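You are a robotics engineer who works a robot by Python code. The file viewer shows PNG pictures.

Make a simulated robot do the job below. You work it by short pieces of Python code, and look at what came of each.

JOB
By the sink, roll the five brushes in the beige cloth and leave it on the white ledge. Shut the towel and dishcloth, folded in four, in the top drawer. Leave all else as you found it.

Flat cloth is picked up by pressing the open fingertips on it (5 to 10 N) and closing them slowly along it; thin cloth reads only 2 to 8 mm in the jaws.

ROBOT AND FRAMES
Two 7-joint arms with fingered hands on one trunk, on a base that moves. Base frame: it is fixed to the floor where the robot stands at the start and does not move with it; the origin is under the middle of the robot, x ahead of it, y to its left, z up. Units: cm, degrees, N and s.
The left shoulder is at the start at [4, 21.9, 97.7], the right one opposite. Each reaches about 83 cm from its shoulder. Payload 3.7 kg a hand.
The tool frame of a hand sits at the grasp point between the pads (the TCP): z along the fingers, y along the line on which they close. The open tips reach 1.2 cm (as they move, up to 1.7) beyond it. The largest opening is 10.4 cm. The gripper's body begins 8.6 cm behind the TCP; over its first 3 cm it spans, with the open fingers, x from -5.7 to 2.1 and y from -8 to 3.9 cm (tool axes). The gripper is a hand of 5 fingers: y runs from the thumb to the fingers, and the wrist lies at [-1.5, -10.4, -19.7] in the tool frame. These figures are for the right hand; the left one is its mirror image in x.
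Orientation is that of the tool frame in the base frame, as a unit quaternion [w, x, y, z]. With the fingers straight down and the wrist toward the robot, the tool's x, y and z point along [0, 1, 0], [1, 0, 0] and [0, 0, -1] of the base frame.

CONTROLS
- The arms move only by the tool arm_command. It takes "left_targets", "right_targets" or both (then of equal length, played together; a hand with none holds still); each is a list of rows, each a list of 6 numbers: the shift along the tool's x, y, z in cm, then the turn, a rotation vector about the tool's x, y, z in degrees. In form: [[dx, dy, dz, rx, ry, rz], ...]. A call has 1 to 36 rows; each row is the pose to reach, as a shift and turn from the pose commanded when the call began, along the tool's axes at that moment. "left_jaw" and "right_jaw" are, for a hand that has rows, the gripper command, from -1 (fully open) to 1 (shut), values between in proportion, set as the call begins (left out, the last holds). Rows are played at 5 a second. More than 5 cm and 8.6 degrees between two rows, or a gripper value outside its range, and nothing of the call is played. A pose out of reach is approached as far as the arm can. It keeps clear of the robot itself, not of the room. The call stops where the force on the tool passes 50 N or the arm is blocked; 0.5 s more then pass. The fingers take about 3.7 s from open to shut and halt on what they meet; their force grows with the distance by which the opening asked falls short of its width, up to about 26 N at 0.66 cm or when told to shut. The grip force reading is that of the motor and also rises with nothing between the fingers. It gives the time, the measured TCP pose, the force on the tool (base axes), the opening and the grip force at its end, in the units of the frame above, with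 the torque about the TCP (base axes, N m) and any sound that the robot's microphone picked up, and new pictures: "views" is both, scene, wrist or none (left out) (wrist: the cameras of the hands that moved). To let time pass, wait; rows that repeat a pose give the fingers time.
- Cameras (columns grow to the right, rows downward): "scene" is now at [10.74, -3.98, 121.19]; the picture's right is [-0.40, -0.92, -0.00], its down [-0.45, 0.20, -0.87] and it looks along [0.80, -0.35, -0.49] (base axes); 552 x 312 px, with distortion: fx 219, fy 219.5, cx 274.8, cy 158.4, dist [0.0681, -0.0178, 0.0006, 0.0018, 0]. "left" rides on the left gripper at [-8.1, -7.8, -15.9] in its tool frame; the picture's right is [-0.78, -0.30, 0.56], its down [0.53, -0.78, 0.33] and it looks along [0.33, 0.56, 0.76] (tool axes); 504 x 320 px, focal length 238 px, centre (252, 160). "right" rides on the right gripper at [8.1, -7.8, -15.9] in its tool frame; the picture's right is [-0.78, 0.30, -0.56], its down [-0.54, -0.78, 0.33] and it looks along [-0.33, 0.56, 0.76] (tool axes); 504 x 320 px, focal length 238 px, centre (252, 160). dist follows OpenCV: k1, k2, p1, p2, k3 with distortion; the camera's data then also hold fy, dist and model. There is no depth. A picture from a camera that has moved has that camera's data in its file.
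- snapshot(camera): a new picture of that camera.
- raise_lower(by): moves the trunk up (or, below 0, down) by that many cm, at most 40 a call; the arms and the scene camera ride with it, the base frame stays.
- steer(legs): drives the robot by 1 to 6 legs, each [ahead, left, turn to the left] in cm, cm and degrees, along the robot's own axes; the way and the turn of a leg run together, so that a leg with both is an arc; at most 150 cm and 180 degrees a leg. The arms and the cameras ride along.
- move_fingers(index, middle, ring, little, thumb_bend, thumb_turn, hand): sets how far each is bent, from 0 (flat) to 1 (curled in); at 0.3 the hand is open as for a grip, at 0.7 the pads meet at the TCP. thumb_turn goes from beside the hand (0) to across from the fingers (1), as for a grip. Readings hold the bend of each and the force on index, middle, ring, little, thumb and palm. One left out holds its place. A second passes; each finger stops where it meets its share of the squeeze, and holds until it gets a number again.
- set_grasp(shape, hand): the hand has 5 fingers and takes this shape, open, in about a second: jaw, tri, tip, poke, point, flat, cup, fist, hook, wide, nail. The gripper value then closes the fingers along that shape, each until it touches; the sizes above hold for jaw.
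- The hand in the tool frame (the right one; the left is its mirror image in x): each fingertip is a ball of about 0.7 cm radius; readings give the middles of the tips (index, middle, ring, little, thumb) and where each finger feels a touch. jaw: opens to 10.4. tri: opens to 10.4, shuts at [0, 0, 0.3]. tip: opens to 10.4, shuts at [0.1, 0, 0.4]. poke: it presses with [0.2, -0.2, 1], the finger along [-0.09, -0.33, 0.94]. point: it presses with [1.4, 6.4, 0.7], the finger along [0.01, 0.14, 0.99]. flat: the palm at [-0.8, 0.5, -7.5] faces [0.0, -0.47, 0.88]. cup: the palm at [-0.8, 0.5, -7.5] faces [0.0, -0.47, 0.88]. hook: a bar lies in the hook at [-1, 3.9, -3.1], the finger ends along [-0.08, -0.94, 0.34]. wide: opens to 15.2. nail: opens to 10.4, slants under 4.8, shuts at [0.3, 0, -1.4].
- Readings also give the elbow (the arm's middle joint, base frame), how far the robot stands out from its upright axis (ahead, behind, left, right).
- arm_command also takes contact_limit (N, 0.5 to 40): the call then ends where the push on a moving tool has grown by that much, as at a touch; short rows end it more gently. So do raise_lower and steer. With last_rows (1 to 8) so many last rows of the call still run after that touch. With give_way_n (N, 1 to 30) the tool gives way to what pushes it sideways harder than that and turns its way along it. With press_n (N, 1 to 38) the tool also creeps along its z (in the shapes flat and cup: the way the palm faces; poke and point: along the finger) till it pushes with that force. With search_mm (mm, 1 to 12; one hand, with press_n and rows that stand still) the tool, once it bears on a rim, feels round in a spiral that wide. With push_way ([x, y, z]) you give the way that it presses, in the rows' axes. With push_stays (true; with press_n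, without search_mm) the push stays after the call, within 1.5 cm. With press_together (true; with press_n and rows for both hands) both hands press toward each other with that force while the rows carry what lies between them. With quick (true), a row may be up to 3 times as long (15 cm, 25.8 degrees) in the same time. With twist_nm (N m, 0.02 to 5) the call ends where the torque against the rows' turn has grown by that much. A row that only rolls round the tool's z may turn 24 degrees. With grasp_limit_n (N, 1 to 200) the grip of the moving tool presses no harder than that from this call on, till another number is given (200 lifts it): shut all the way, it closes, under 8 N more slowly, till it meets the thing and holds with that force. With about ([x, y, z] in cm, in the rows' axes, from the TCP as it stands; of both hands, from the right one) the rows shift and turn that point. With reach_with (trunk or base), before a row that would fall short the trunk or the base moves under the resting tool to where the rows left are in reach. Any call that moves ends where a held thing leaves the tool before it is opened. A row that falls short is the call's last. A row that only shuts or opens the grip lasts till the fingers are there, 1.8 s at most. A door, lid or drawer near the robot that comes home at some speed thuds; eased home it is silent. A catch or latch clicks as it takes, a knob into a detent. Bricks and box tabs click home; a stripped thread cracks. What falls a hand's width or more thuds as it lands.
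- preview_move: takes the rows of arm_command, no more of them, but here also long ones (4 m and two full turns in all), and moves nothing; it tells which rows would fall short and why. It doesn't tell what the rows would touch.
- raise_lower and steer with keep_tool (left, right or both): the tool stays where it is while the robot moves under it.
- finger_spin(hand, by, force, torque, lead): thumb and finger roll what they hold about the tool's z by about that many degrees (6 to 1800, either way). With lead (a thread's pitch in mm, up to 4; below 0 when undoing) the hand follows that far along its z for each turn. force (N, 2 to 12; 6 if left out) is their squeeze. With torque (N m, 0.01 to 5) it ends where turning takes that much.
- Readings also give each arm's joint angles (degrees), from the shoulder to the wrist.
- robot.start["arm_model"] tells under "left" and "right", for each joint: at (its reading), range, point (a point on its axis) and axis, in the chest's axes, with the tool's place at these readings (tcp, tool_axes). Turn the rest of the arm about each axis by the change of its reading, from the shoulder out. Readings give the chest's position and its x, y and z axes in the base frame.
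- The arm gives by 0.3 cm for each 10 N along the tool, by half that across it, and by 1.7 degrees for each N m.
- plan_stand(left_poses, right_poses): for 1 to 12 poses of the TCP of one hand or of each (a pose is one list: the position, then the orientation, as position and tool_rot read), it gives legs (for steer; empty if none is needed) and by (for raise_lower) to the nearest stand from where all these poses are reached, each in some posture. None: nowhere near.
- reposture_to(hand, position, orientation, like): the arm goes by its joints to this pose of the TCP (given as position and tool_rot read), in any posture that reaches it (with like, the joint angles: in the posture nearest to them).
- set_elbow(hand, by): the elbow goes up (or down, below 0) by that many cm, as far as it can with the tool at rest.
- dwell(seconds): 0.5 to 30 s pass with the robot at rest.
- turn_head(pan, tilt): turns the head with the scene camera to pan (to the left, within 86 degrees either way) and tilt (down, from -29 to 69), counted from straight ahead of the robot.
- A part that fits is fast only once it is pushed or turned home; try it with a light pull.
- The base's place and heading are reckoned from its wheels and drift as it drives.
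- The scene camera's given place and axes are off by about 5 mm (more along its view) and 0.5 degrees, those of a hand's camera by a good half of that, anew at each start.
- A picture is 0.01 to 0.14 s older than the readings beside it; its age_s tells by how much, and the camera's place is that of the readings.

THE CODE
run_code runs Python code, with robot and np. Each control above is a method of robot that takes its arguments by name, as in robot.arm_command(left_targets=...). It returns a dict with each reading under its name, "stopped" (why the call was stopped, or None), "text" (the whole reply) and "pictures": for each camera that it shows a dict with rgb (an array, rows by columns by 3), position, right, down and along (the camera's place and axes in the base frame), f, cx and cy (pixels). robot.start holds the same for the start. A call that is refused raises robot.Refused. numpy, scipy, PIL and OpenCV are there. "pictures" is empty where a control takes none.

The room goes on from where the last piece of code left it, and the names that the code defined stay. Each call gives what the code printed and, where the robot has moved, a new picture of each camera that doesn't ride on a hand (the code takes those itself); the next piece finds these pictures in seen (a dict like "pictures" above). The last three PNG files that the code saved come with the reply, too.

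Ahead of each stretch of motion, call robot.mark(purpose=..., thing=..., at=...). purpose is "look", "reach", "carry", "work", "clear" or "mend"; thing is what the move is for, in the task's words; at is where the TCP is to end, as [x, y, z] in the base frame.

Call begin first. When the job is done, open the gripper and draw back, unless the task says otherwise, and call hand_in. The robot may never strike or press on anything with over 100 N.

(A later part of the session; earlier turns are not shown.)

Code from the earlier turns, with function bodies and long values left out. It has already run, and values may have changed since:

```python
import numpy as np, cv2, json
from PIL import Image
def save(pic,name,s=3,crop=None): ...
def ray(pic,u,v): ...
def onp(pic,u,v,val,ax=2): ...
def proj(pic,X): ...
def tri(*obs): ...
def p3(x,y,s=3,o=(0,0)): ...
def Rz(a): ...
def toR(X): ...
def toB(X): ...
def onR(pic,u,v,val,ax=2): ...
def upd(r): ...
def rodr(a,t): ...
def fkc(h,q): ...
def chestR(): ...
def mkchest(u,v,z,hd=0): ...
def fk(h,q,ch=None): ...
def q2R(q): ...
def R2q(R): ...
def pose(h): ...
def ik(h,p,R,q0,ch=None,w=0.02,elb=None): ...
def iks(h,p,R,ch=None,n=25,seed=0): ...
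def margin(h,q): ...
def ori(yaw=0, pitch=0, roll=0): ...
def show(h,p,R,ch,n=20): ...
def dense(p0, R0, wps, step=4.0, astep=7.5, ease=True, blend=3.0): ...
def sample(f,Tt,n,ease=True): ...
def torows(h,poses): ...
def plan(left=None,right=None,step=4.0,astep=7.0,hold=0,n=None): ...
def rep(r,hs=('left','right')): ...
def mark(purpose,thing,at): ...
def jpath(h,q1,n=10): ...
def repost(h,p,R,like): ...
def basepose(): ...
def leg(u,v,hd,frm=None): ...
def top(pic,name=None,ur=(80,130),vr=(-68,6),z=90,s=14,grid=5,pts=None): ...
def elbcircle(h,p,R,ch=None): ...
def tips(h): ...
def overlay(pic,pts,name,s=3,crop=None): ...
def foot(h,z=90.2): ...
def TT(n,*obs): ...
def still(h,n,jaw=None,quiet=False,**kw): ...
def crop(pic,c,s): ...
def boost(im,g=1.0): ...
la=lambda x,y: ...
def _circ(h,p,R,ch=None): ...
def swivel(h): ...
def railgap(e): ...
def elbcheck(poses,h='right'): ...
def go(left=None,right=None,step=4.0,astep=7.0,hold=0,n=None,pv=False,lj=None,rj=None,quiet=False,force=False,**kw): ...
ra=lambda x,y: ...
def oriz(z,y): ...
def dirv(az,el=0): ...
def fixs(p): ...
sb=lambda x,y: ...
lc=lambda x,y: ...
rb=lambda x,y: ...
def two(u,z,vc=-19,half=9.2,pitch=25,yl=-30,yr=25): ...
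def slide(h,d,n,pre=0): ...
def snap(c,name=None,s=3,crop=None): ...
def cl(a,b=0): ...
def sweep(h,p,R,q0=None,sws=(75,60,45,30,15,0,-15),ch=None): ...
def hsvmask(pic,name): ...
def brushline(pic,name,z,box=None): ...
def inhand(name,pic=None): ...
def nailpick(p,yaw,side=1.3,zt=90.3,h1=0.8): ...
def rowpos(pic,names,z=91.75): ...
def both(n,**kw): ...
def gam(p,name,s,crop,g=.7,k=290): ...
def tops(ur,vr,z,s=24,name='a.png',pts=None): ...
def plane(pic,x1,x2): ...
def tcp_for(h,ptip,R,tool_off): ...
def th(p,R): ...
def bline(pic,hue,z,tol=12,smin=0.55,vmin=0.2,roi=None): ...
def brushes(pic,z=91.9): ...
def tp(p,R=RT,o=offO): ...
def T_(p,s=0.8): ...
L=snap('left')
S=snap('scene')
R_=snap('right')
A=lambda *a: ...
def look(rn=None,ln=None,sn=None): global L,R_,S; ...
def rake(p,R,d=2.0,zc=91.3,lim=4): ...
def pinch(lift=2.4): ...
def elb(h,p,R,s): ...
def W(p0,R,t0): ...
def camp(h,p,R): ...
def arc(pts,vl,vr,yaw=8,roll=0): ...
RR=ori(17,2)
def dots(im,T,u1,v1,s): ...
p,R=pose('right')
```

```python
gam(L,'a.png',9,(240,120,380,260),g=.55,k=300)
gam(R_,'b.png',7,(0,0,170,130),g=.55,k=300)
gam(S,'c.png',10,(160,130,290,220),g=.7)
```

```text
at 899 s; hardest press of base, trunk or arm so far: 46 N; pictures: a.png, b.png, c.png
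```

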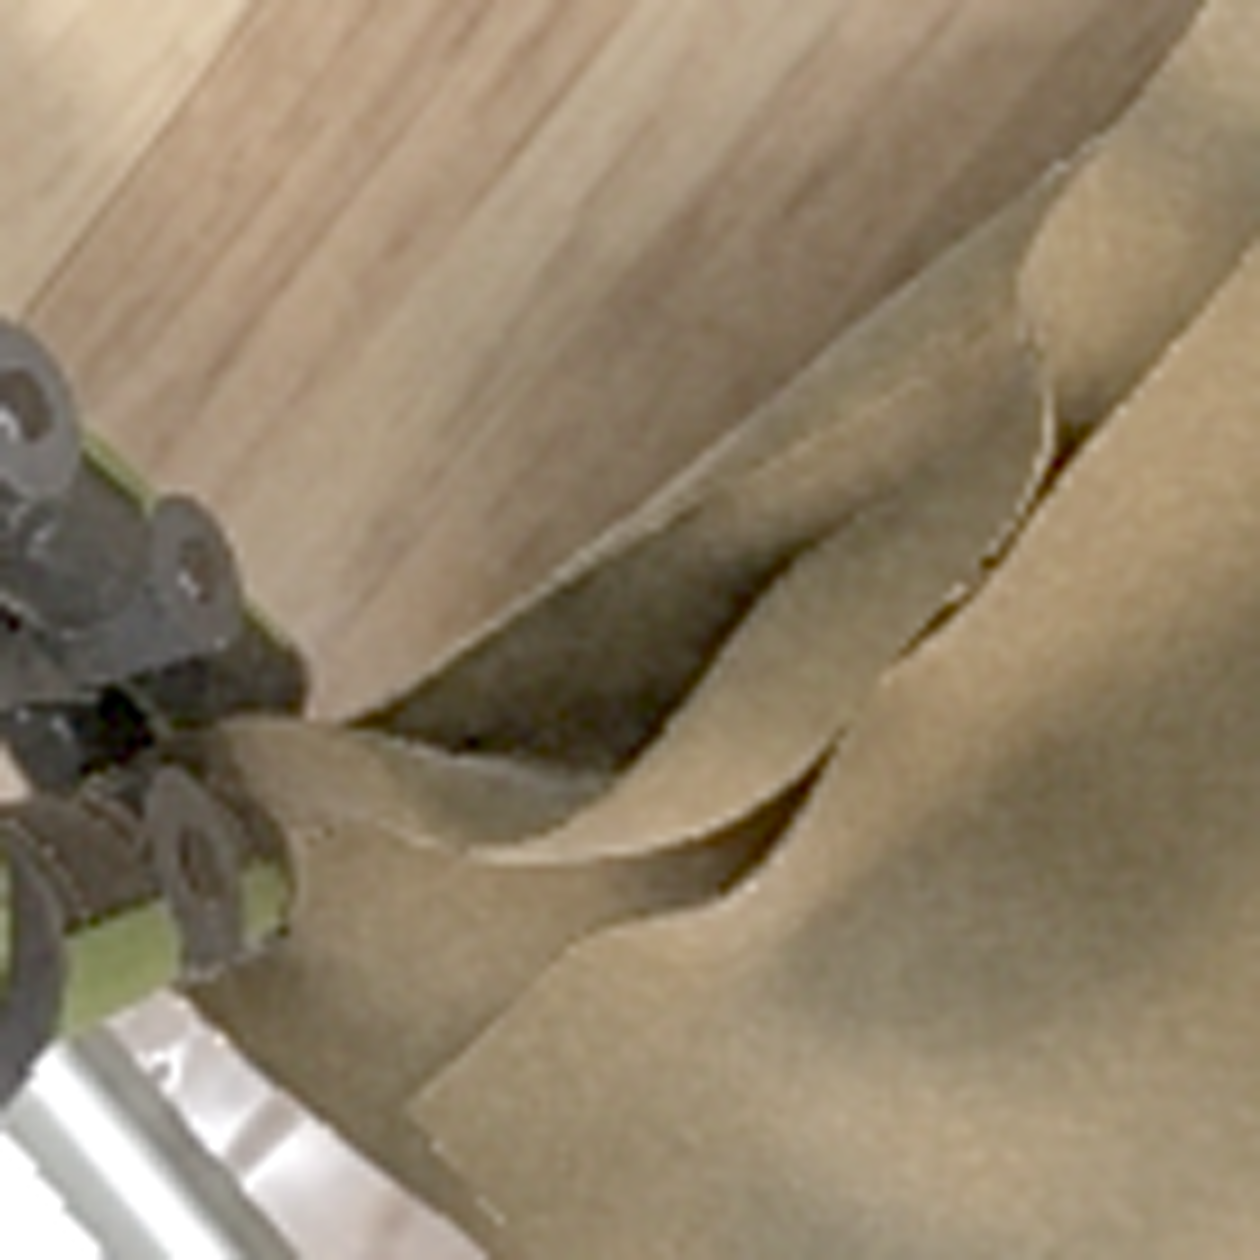

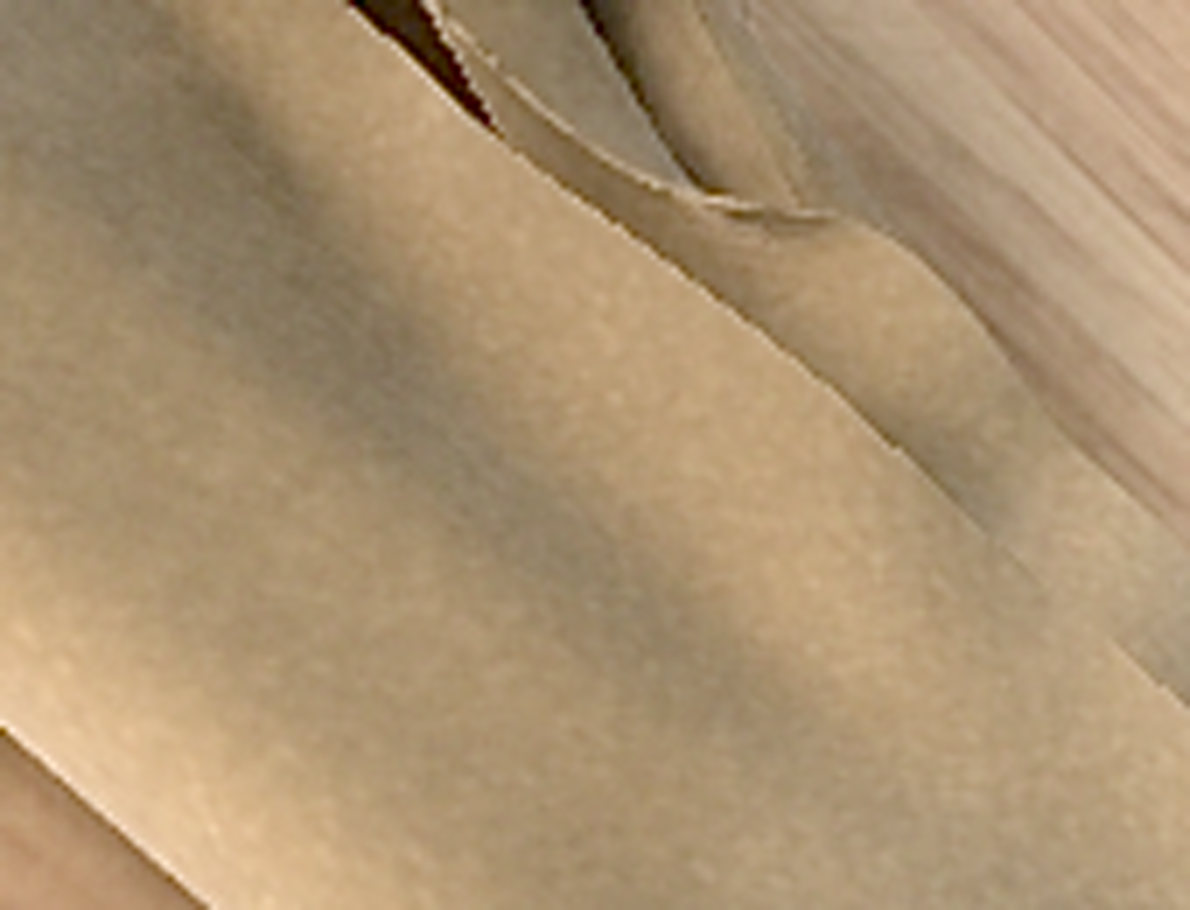

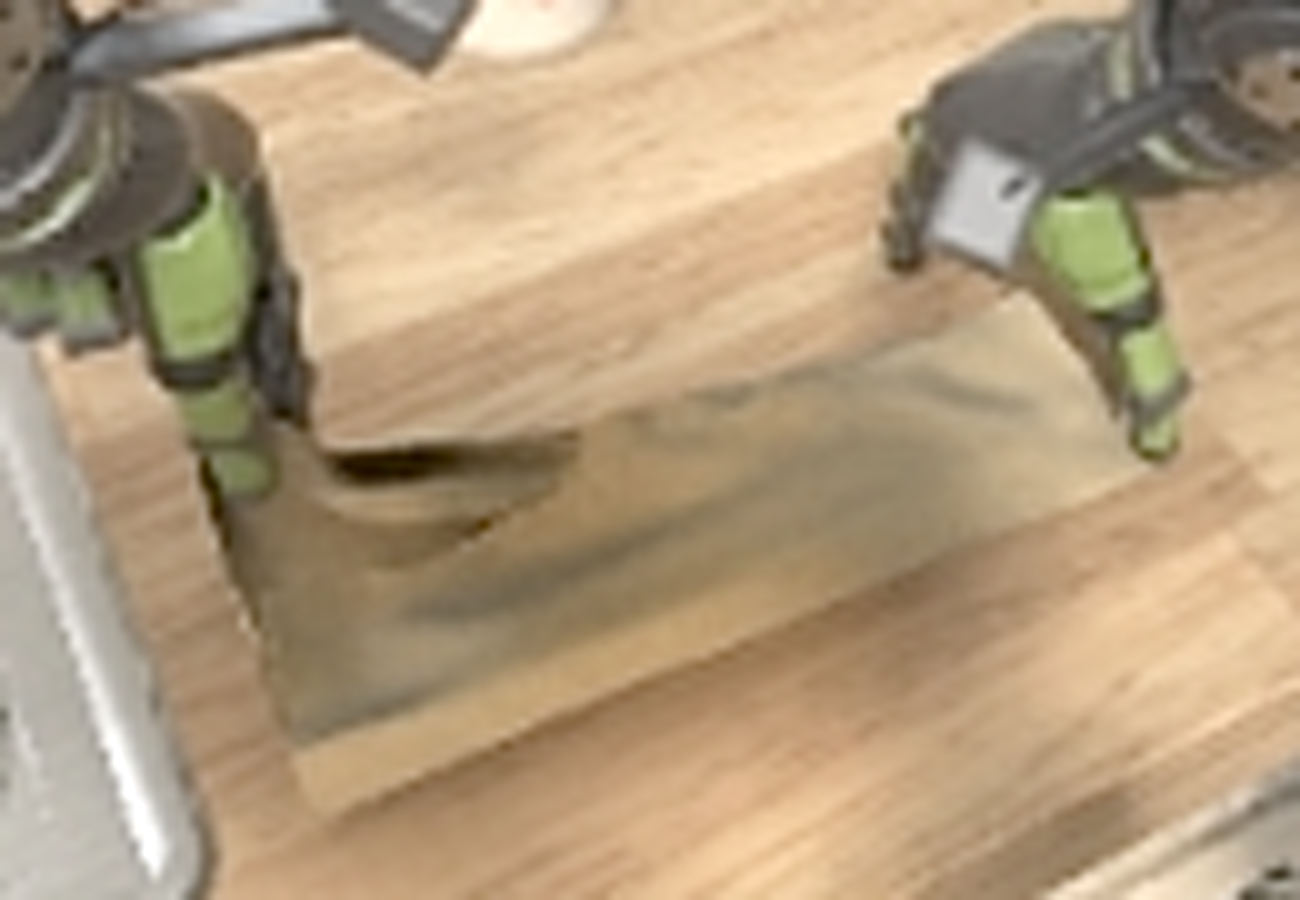

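```python
pl,Rl=pose('left'); Pl=pl+0.35*Rl[:,2]
RL=ori(-25,-5,-28); pl2=Pl-0.35*RL[:,2]+[0,-0.3,0]
for yaw,pt,ro in((15,-32,10),(10,-35,15),(20,-30,10),(5,-35,20)):
    RR=ori(yaw,pt,ro); offR=A(-0.25,2.2,0.37)
    F=A(99.5,-17.5,92.2); pr=F-RR@offR
    print(yaw,pt,ro,pr,'idx',pr+RR@A(.6,2.2,.35),'mid',pr+RR@A(-1.1,2.2,.4),'th',pr+RR@A(0,-2.3,.25),'cam',camp('right',pr,RR),camp('left',pl2,RL),'wr',pr+RR@A(-1.5,-10.4,-19.7),pl2+RL@A(1.5,-10.4,-19.7))
    r=go(left=[(pl2,RL)],right=[(A(97,-27,97),ori(10,-10,5)),(pr+[0,0,3],RR),(pr,RR),(pr+[-2.2,0,0],RR)],pv=True)
```

```text
15 -32 10 [ 97.9 -17.8  93.7] idx [ 99.4 -16.7  92.3] mid [ 99.6 -18.3  92. ] th [ 95.8 -18.2  94.7] cam [ 98.9 -12.1 112.3] [ 94.2  -1.9 114.6] wr [100.4 -22.1 115.5] [ 96.1   8.5 113.6]
swivel, rail gap now, with drift: (79, np.float64(5.6), np.float64(5.6))
8 rows: every row is in reach
10 -35 15 [ 97.9 -17.6  93.8] idx [ 99.5 -16.7  92.4] mid [ 99.5 -18.3  92. ] th [ 95.9 -17.9  94.9] cam [100.9 -13.3 112.6] [ 94.2  -1.9 114.6] wr [101.2 -23.7 115. ] [ 96.1   8.5 113.6]
swivel, rail gap now, with drift: (79, np.float64(5.7), np.float64(5.7))
8 rows: every row is in reach
20 -30 10 [ 97.8 -17.9  93.7] idx [ 99.3 -16.7  92.3] mid [ 99.7 -18.3  92. ] th [ 95.8 -18.6  94.6] cam [ 97.7 -12.4 112.3] [ 94.2  -1.9 114.6] wr [100.  -22.3 115.4] [ 96.1   8.5 113.6]
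swivel, rail gap now, with drift: (79, np.float64(5.6), np.float64(5.6))
8 rows: every row is in reach
5 -35 20 [ 97.9 -17.5  93.8] idx [ 99.6 -16.7  92.5] mid [ 99.4 -18.3  91.9] th [ 95.9 -17.6  94.9] cam [101.5 -15.  112.8] [ 94.2  -1.9 114.6] wr [100.5 -25.5 114.5] [ 96.1   8.5 113.6]
swivel, rail gap now, with drift: (79, np.float64(5.6), np.float64(5.6))
9 rows: every row is in reach
at 901 s; hardest press of base, trunk or arm so far: 46 N; pictures: scene
```

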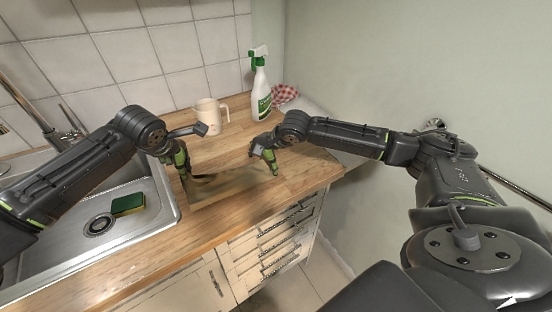

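```python
RR=ori(6,-33,5); offR=A(-0.25,2.2,0.37)
F=A(100.0,-17.8,92.35); pr=F-RR@offR
mark('reach','beige cloth far hem',pr)
p,R=pose('right')
r=go(right=[(p+[0,-0.3,4.5],R,1.5)],quiet=True)
r=go(left=[(pl2,RL),(pl2,RL,0.5)],right=[(A(97,-25,97.8),ori(8,-12,3),2),(pr+[0,0,3.2],RR,2),(pr,RR,0.9)],rj=0.42,astep=4.5,contact_limit=5)
print(tips('right'))
look('b.png','c.png')
tops((86,108),(-32,0),92.8,20,'a.png')
```

```text
t 909.4 stopped: None
  left [99.7 -4.7 96.1] z [-0.26, -0.4, -0.88] yaw -25 F [-1.8  0.1  0. ] w 0.0 gf 11.6 ff [0.0, 0.1, 0.0, 0.0, 0.0, 0.0] elb [ 75.7  30.  109.5] q [ 65.  16. -63.  74.  68. -60.  35.]
  right [ 98.4 -17.7  93.8] z [-0.54, 0.03, -0.84] yaw 6 F [-0.1 -1.  -0.6] w 2.96 gf 0.0 ff [0.1, 0.0, 0.0, 0.0, 0.0, 0.0] elb [ 74.3 -34.3 112.7] q [ 69.  28. -62.  66.  68. -92.  29.]
[[100.  -16.6  92.4]
 [100.1 -18.5  92.2]
 [101.  -20.4  98.5]
 [101.3 -21.6  99.1]
 [ 96.3 -17.9  94.7]]
at 909 s; hardest press of base, trunk or arm so far: 46 N; pictures: scene, b.png, c.png, a.png
```

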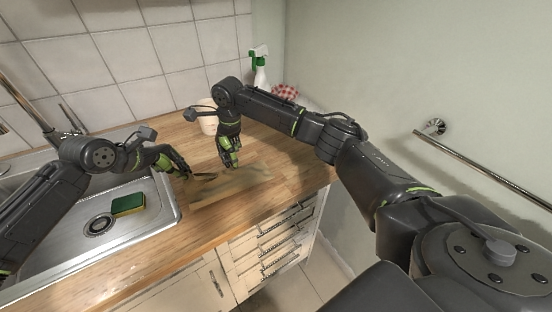

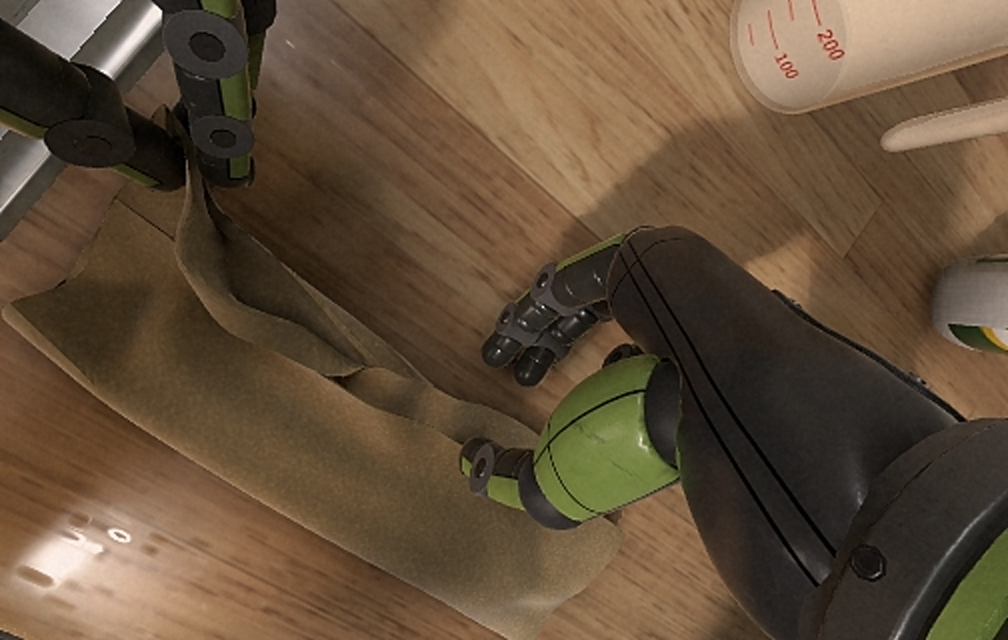

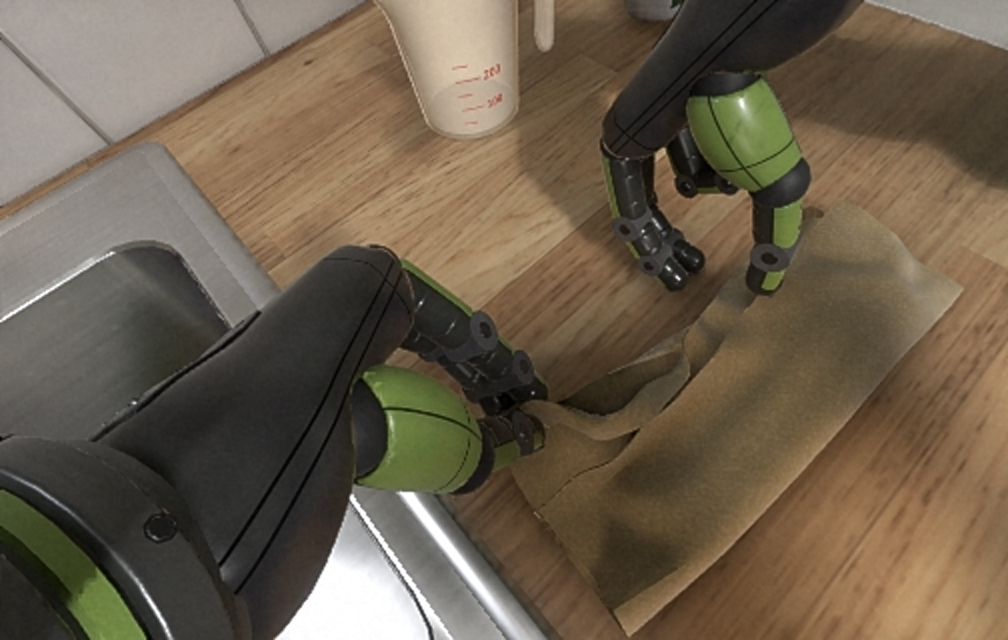

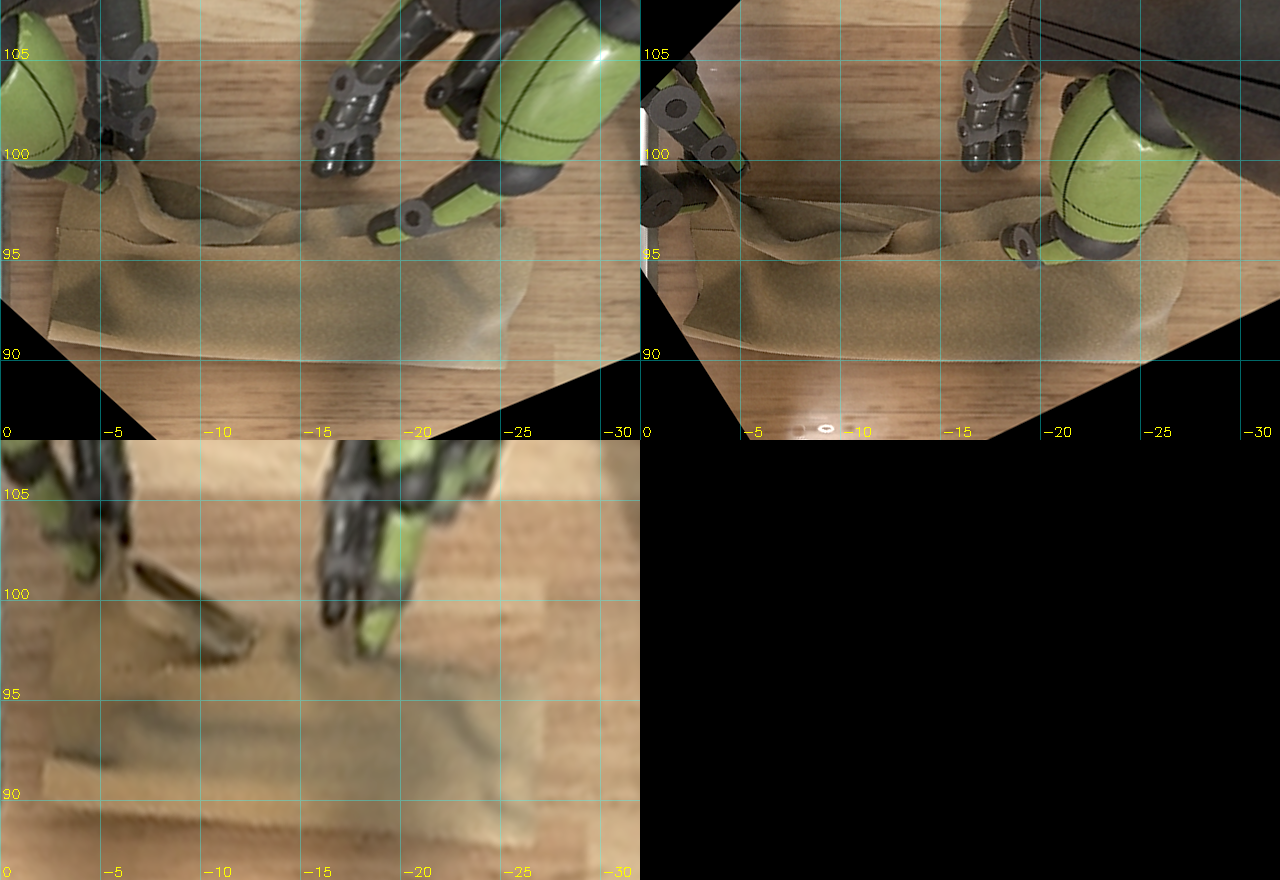

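```python
gam(R_,'a.png',6,(70,40,330,280),g=.6,k=300)
gam(L,'b.png',6,(250,80,490,300),g=.6,k=300)
print(R_['position'],toR(R_['position']),toR(L['position']))
```

```text
[ 97.1 -25.9 112.2] [ 99.9 -10.9 112.2] [ 94.1  -1.8 114.6]
at 909 s; hardest press of base, trunk or arm so far: 46 N; pictures: a.png, b.png
```

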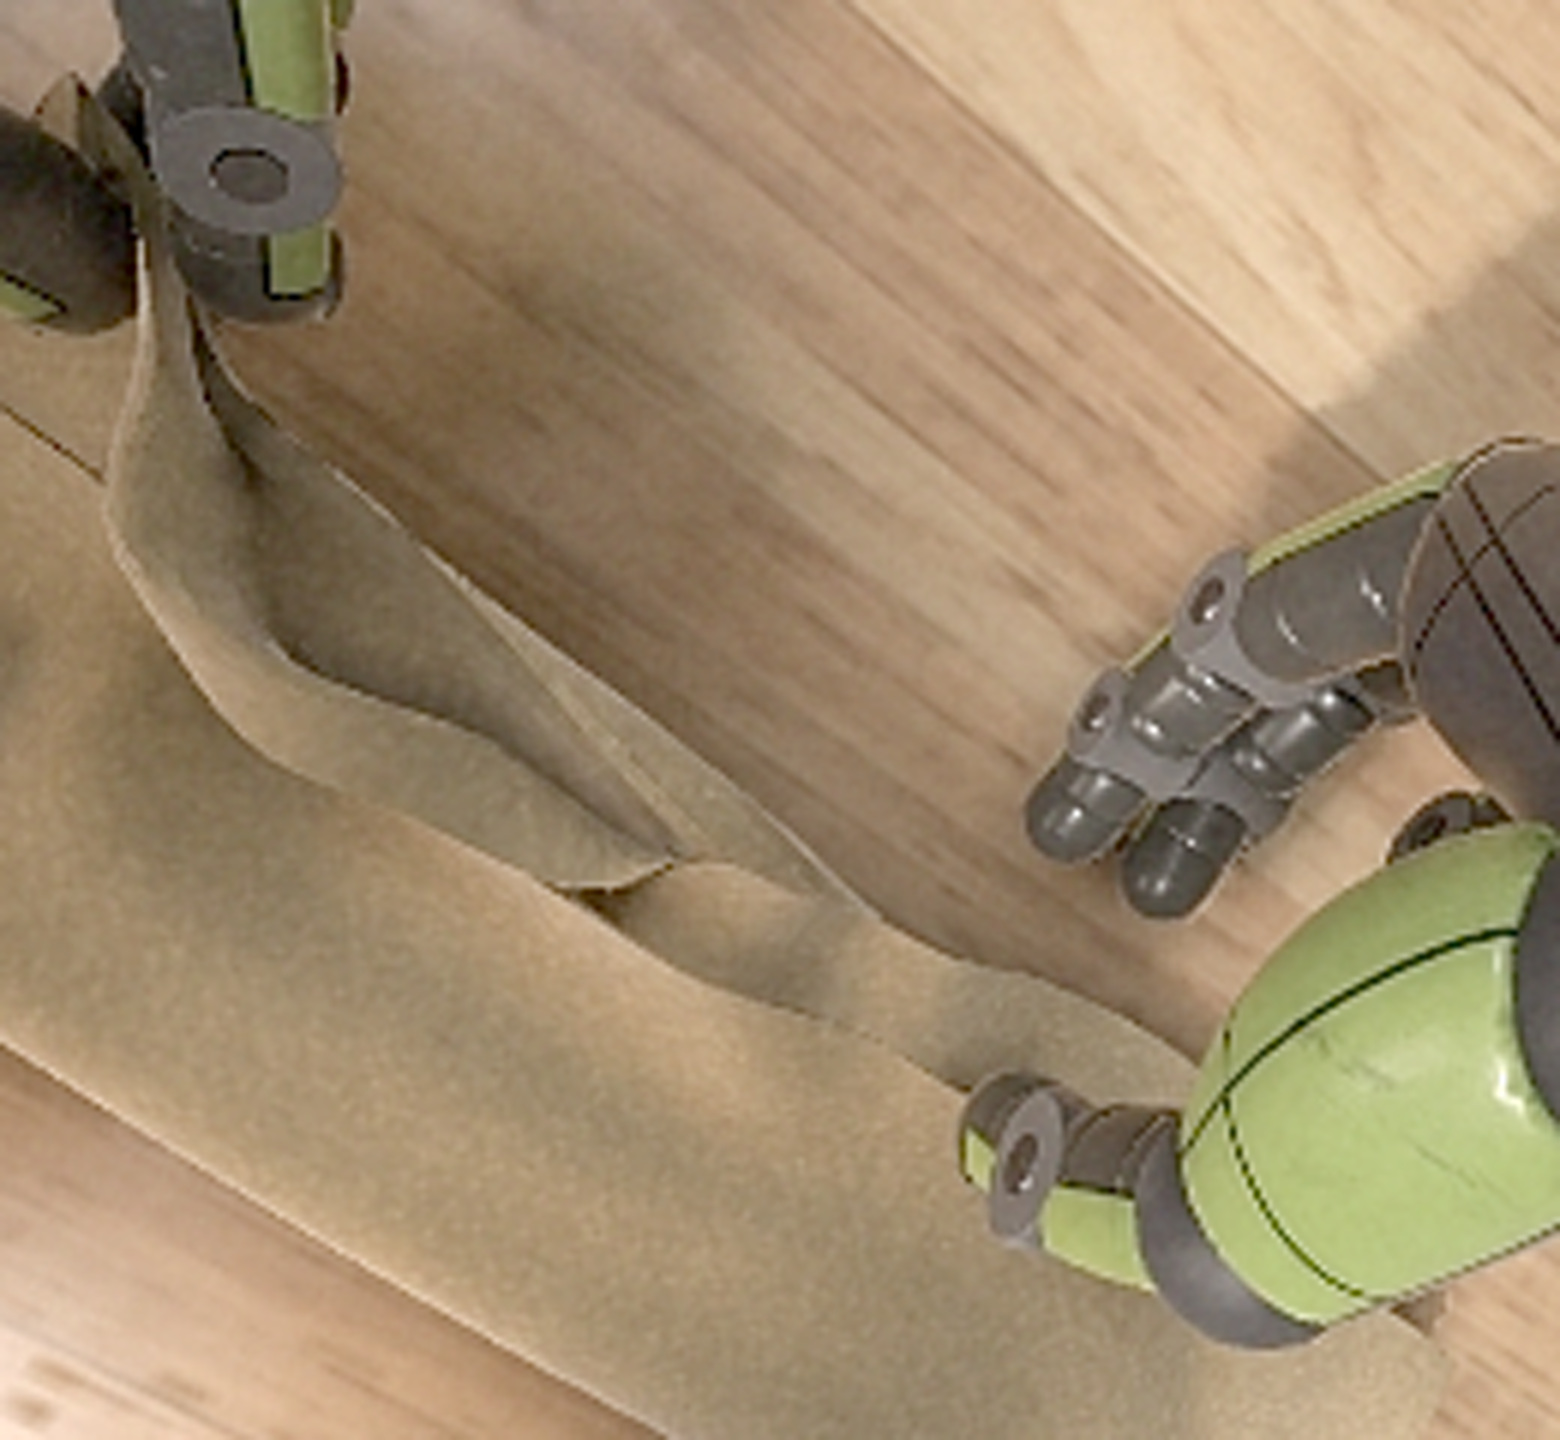

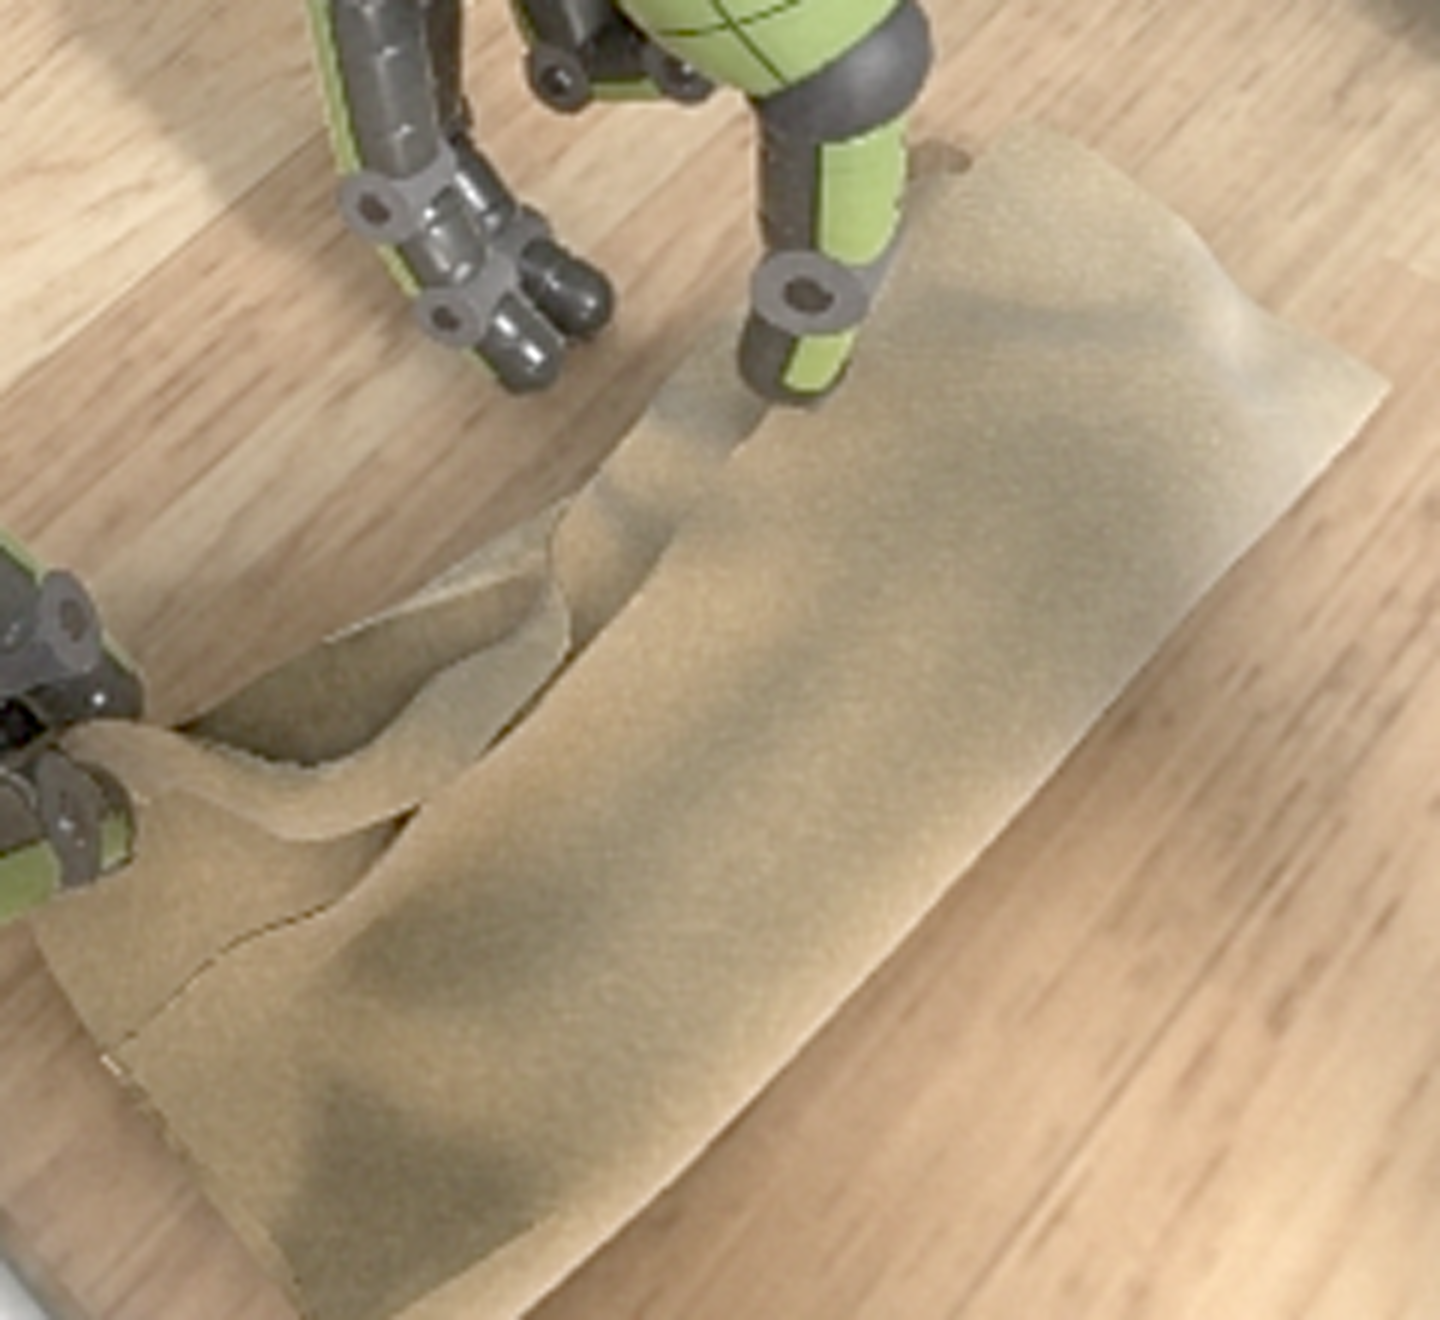

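```python
RR=ori(6,-37,0)
def PF(u,v,z,R=None,w=2.96):
    R=RR if R is None else R
    return A(u,v,z)-R@A(-0.25,w/2+0.72,0.37)
r=go(right=[(PF(99.3,-19.2,91.85),RR,0.6),(PF(98.1,-19.3,91.8),RR,0.4),(PF(97.5,-19.35,92.3),RR,0.35)],contact_limit=3)
print(tips('right'))
look()
gam(R_,'a.png',6,(110,90,330,290),g=.6,k=300)
gam(L,'b.png',6,(280,80,490,260),g=.6,k=300)
```

```text
t 911.6 stopped: None
  right [ 96.  -19.2  94. ] z [-0.6, -0.06, -0.8] yaw 6 F [ 0.  -0.8 -0.4] w 2.96 gf 0.2 ff [0.1, 0.0, 0.0, 0.0, 0.0, 0.0] elb [ 73.9 -35.  113.4] q [ 71.  30. -65.  70.  69. -97.  28.]
[[ 97.4 -18.1  92.4]
 [ 97.6 -20.   92.4]
 [ 99.  -21.4  98.8]
 [ 99.4 -22.5  99.4]
 [ 93.9 -19.4  95.1]]
at 912 s; hardest press of base, trunk or arm so far: 46 N; pictures: scene, a.png, b.png
```

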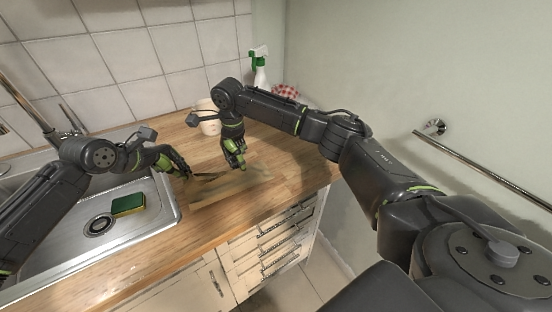

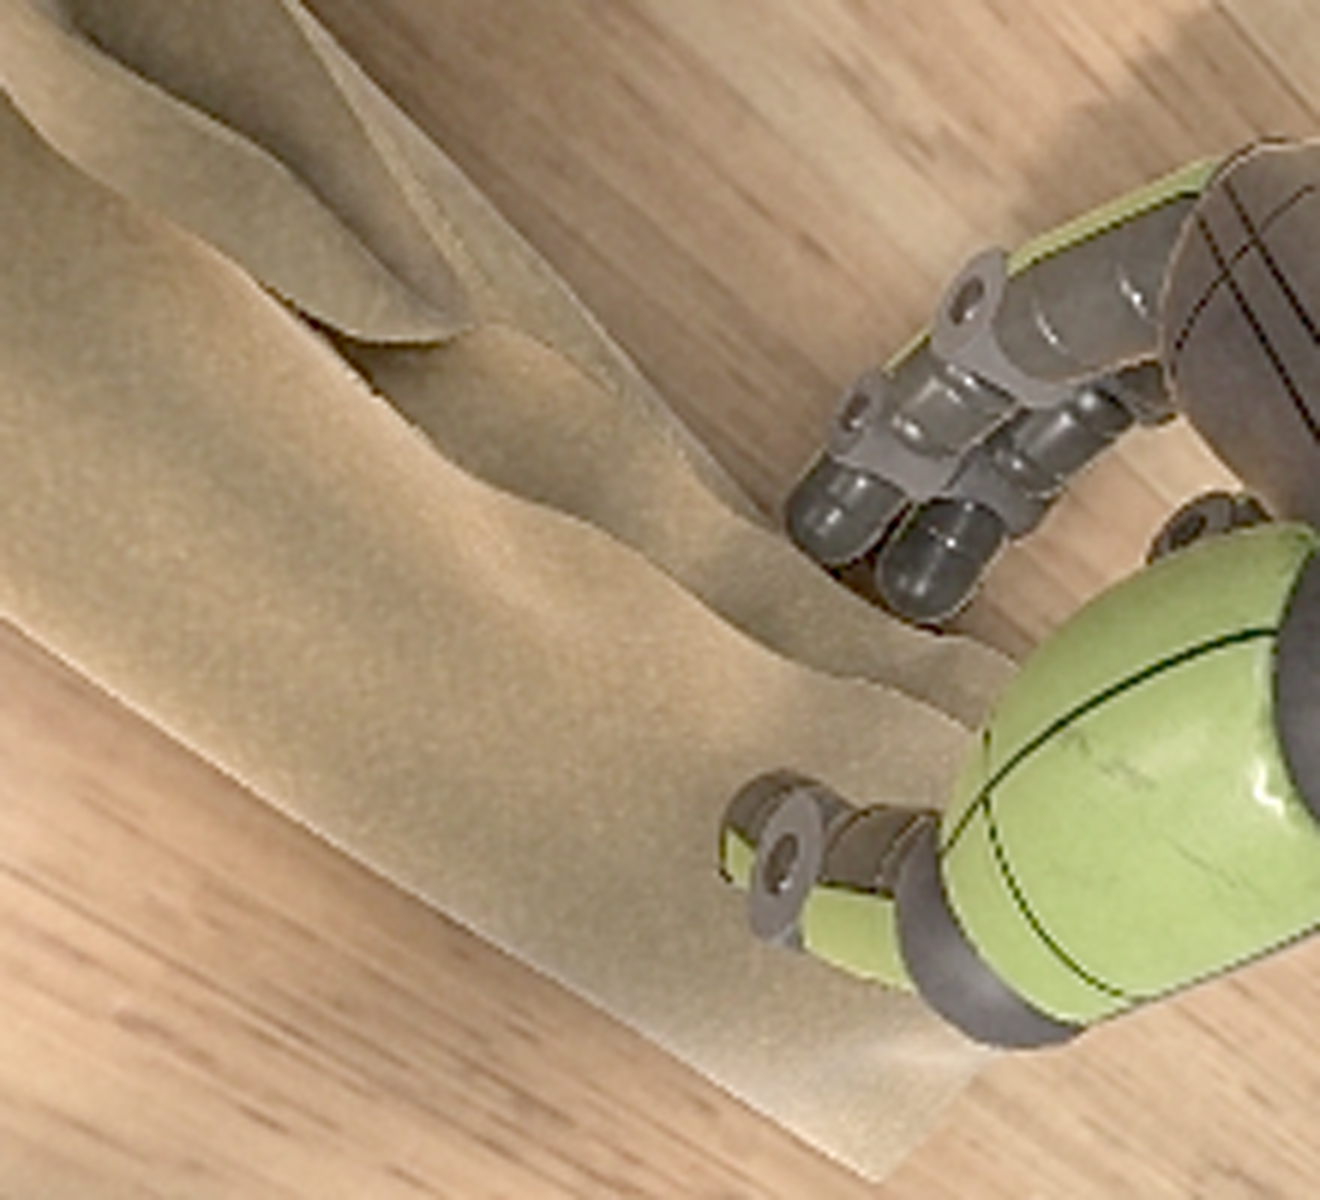

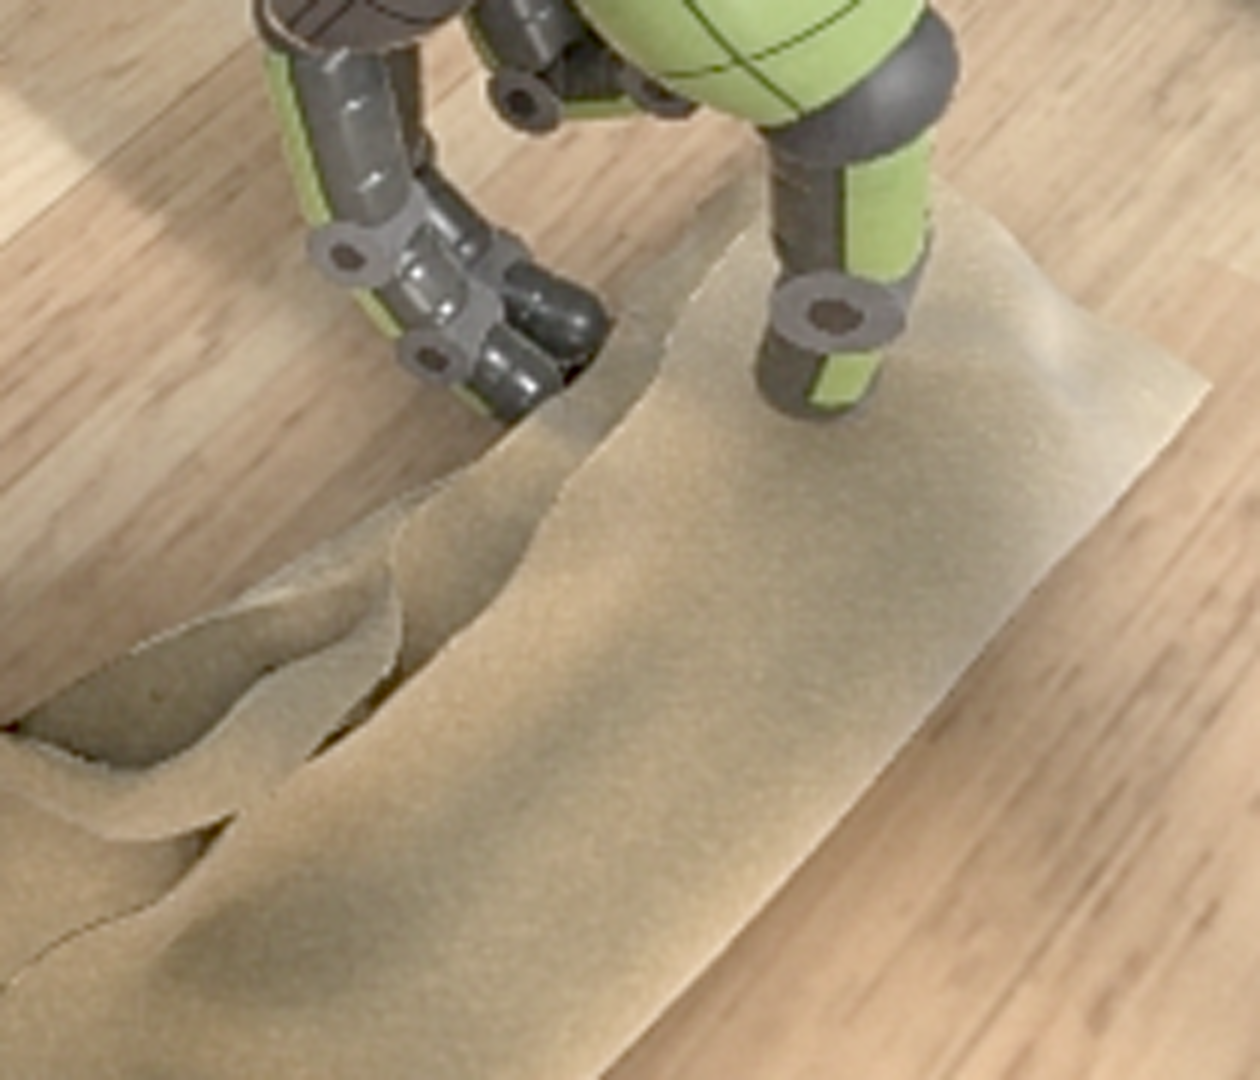

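```python
TT('inner kink',(R_,248.3,203.3),(L,390.8,142.5))
TT('inner 2',(R_,110+600/6,90+530/6),(L,280+540/6,80+530/6))
TT('inner 3',(R_,110+470/6,90+475/6),(L,280+490/6,80+605/6))
TT('top kink',(R_,266.7,195.8),(L,382.5,133.3))
TT('top 2',(R_,110+730/6,90+510/6),(L,280+470/6,80+465/6))
TT('twist',(R_,110+480/6,90+322/6),(L,280+398/6,80+525/6))
TT('near right corner',(R_,110+878/6,90+1182/6),(L,280+1212/6,80+385/6))
ims=[]
for z in (92.3,93.0,93.7):
    ims.append(np.hstack([top(p_,None,(92,100),(-27,-9),z,36) for p_ in (L,R_)]))
im=np.vstack(ims); Image.fromarray(np.clip((im/255.)**.65*300,0,255).astype('u1')).save('a.png')
```

```text
inner kink [ 95.6 -20.1  92.3] [0.09, 0.09]
inner 2 [ 95.4 -15.9  92.7] [0.07, 0.07]
inner 3 [ 95.1 -13.9  93.4] [0.13, 0.13]
top kink [ 97.1 -21.9  90.7] [0.08, 0.08]
top 2 [ 96.8 -17.4  91.1] [0.41, 0.41]
twist [ 96.7 -12.5  95.7] [0.06, 0.06]
near right corner [ 88.9 -28.1  90.3] [0.19, 0.19]
at 912 s; hardest press of base, trunk or arm so far: 46 N; pictures: a.png
```

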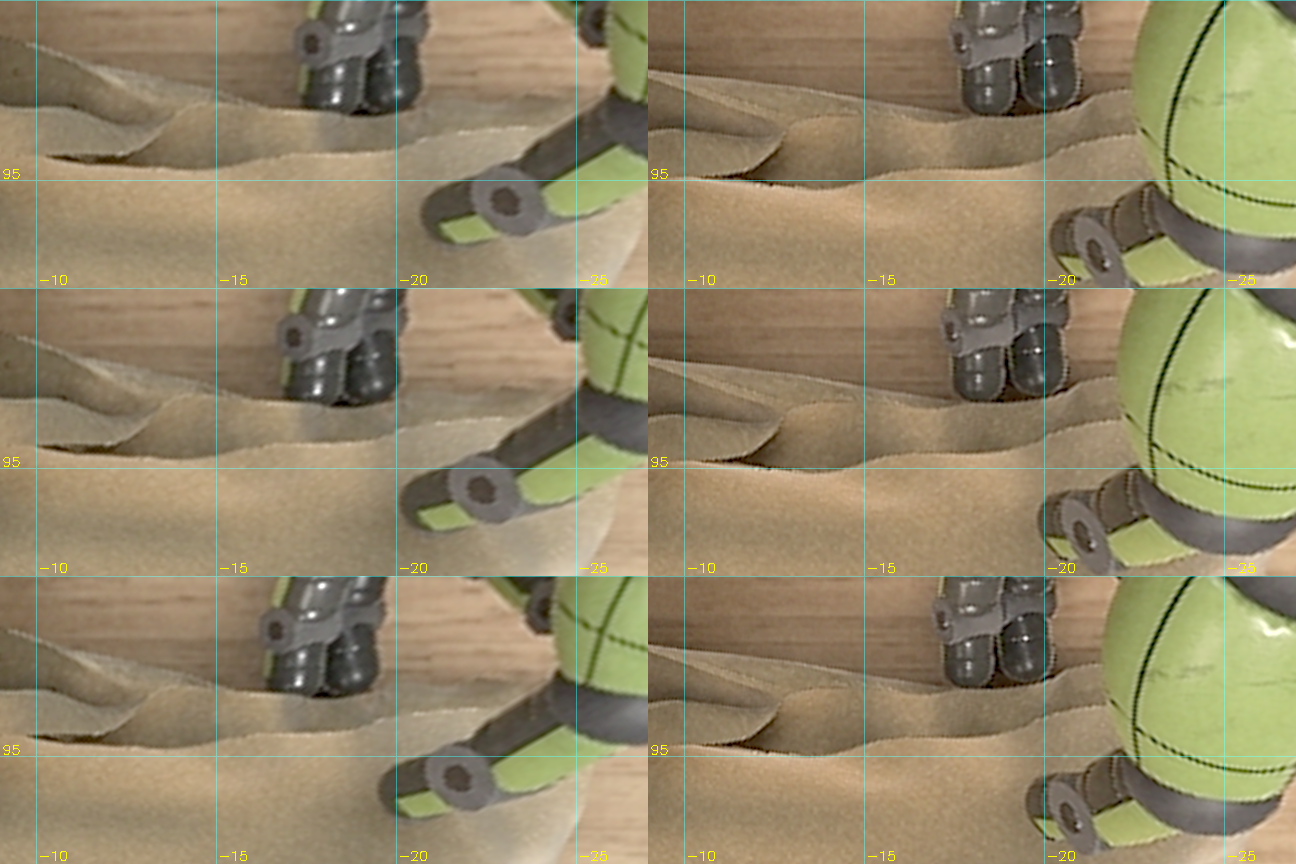

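```python
mark('mend','beige cloth',(95.5,-25.8,96))
p,R=pose('right'); pl,Rl=pose('left')
RR=ori(6,-18,0); RL=ori(-15,-8,0)
r=go(right=[(p+[1.6,0,0.2],R,0.8),(p+[2.2,-2,2.5],ori(6,-30),1.5),(A(95.6,-25.8,96.2),RR,2.0)],left=[(pl,Rl),(pl+[0.1,0,-0.3],ori(-22,-5,-20),0.3),(A(100.6,-4.6,93.2),RL,1.0)],astep=5)
r=go(left=[(A(100.6,-4.6,93.3),RL,0.1),(A(100.6,-4.6,93.4),RL,0.05),(A(100.0,-4.6,96.5),RL,1.2)],lj=0.3)
look('b.png','c.png')
tops((86,108),(-32,0),92.3,20,'a.png')
```

```text
t 913.7 stopped: None
  left [100.6  -4.6  93.3] z [-0.14, 0.03, -0.99] yaw -15 F [-1.5  0.5  0.1] w 0.0 gf 11.0 ff [0.0, 0.0, 0.0, 0.0, 0.0, 0.0] elb [ 77.9  24.  113.2] q [ 73.   5. -77.  69.  49. -74.  49.]
  right [ 95.6 -25.9  96.2] z [-0.31, -0.04, -0.95] yaw 6 F [ 0.2 -0.2 -0.3] w 2.96 gf 0.1 ff [0.0, 0.1, 0.1, 0.0, 0.0, 0.1] elb [ 67.5 -43.4 113.4] q [ 65.  49. -60.  92.  64. -85.  30.]
t 915.4 stopped: None
  left [100.   -4.7  96.4] z [-0.14, 0.03, -0.99] yaw -15 F [-1.8  0.4  0.1] w 3.62 gf 0.1 ff [0.0, 0.0, 0.0, 0.0, 0.0, 0.0] elb [ 78.1  24.3 114.4] q [ 76.   6. -76.  72.  50. -78.  50.]
at 915 s; hardest press of base, trunk or arm so far: 46 N; pictures: scene, b.png, c.png, a.png
```

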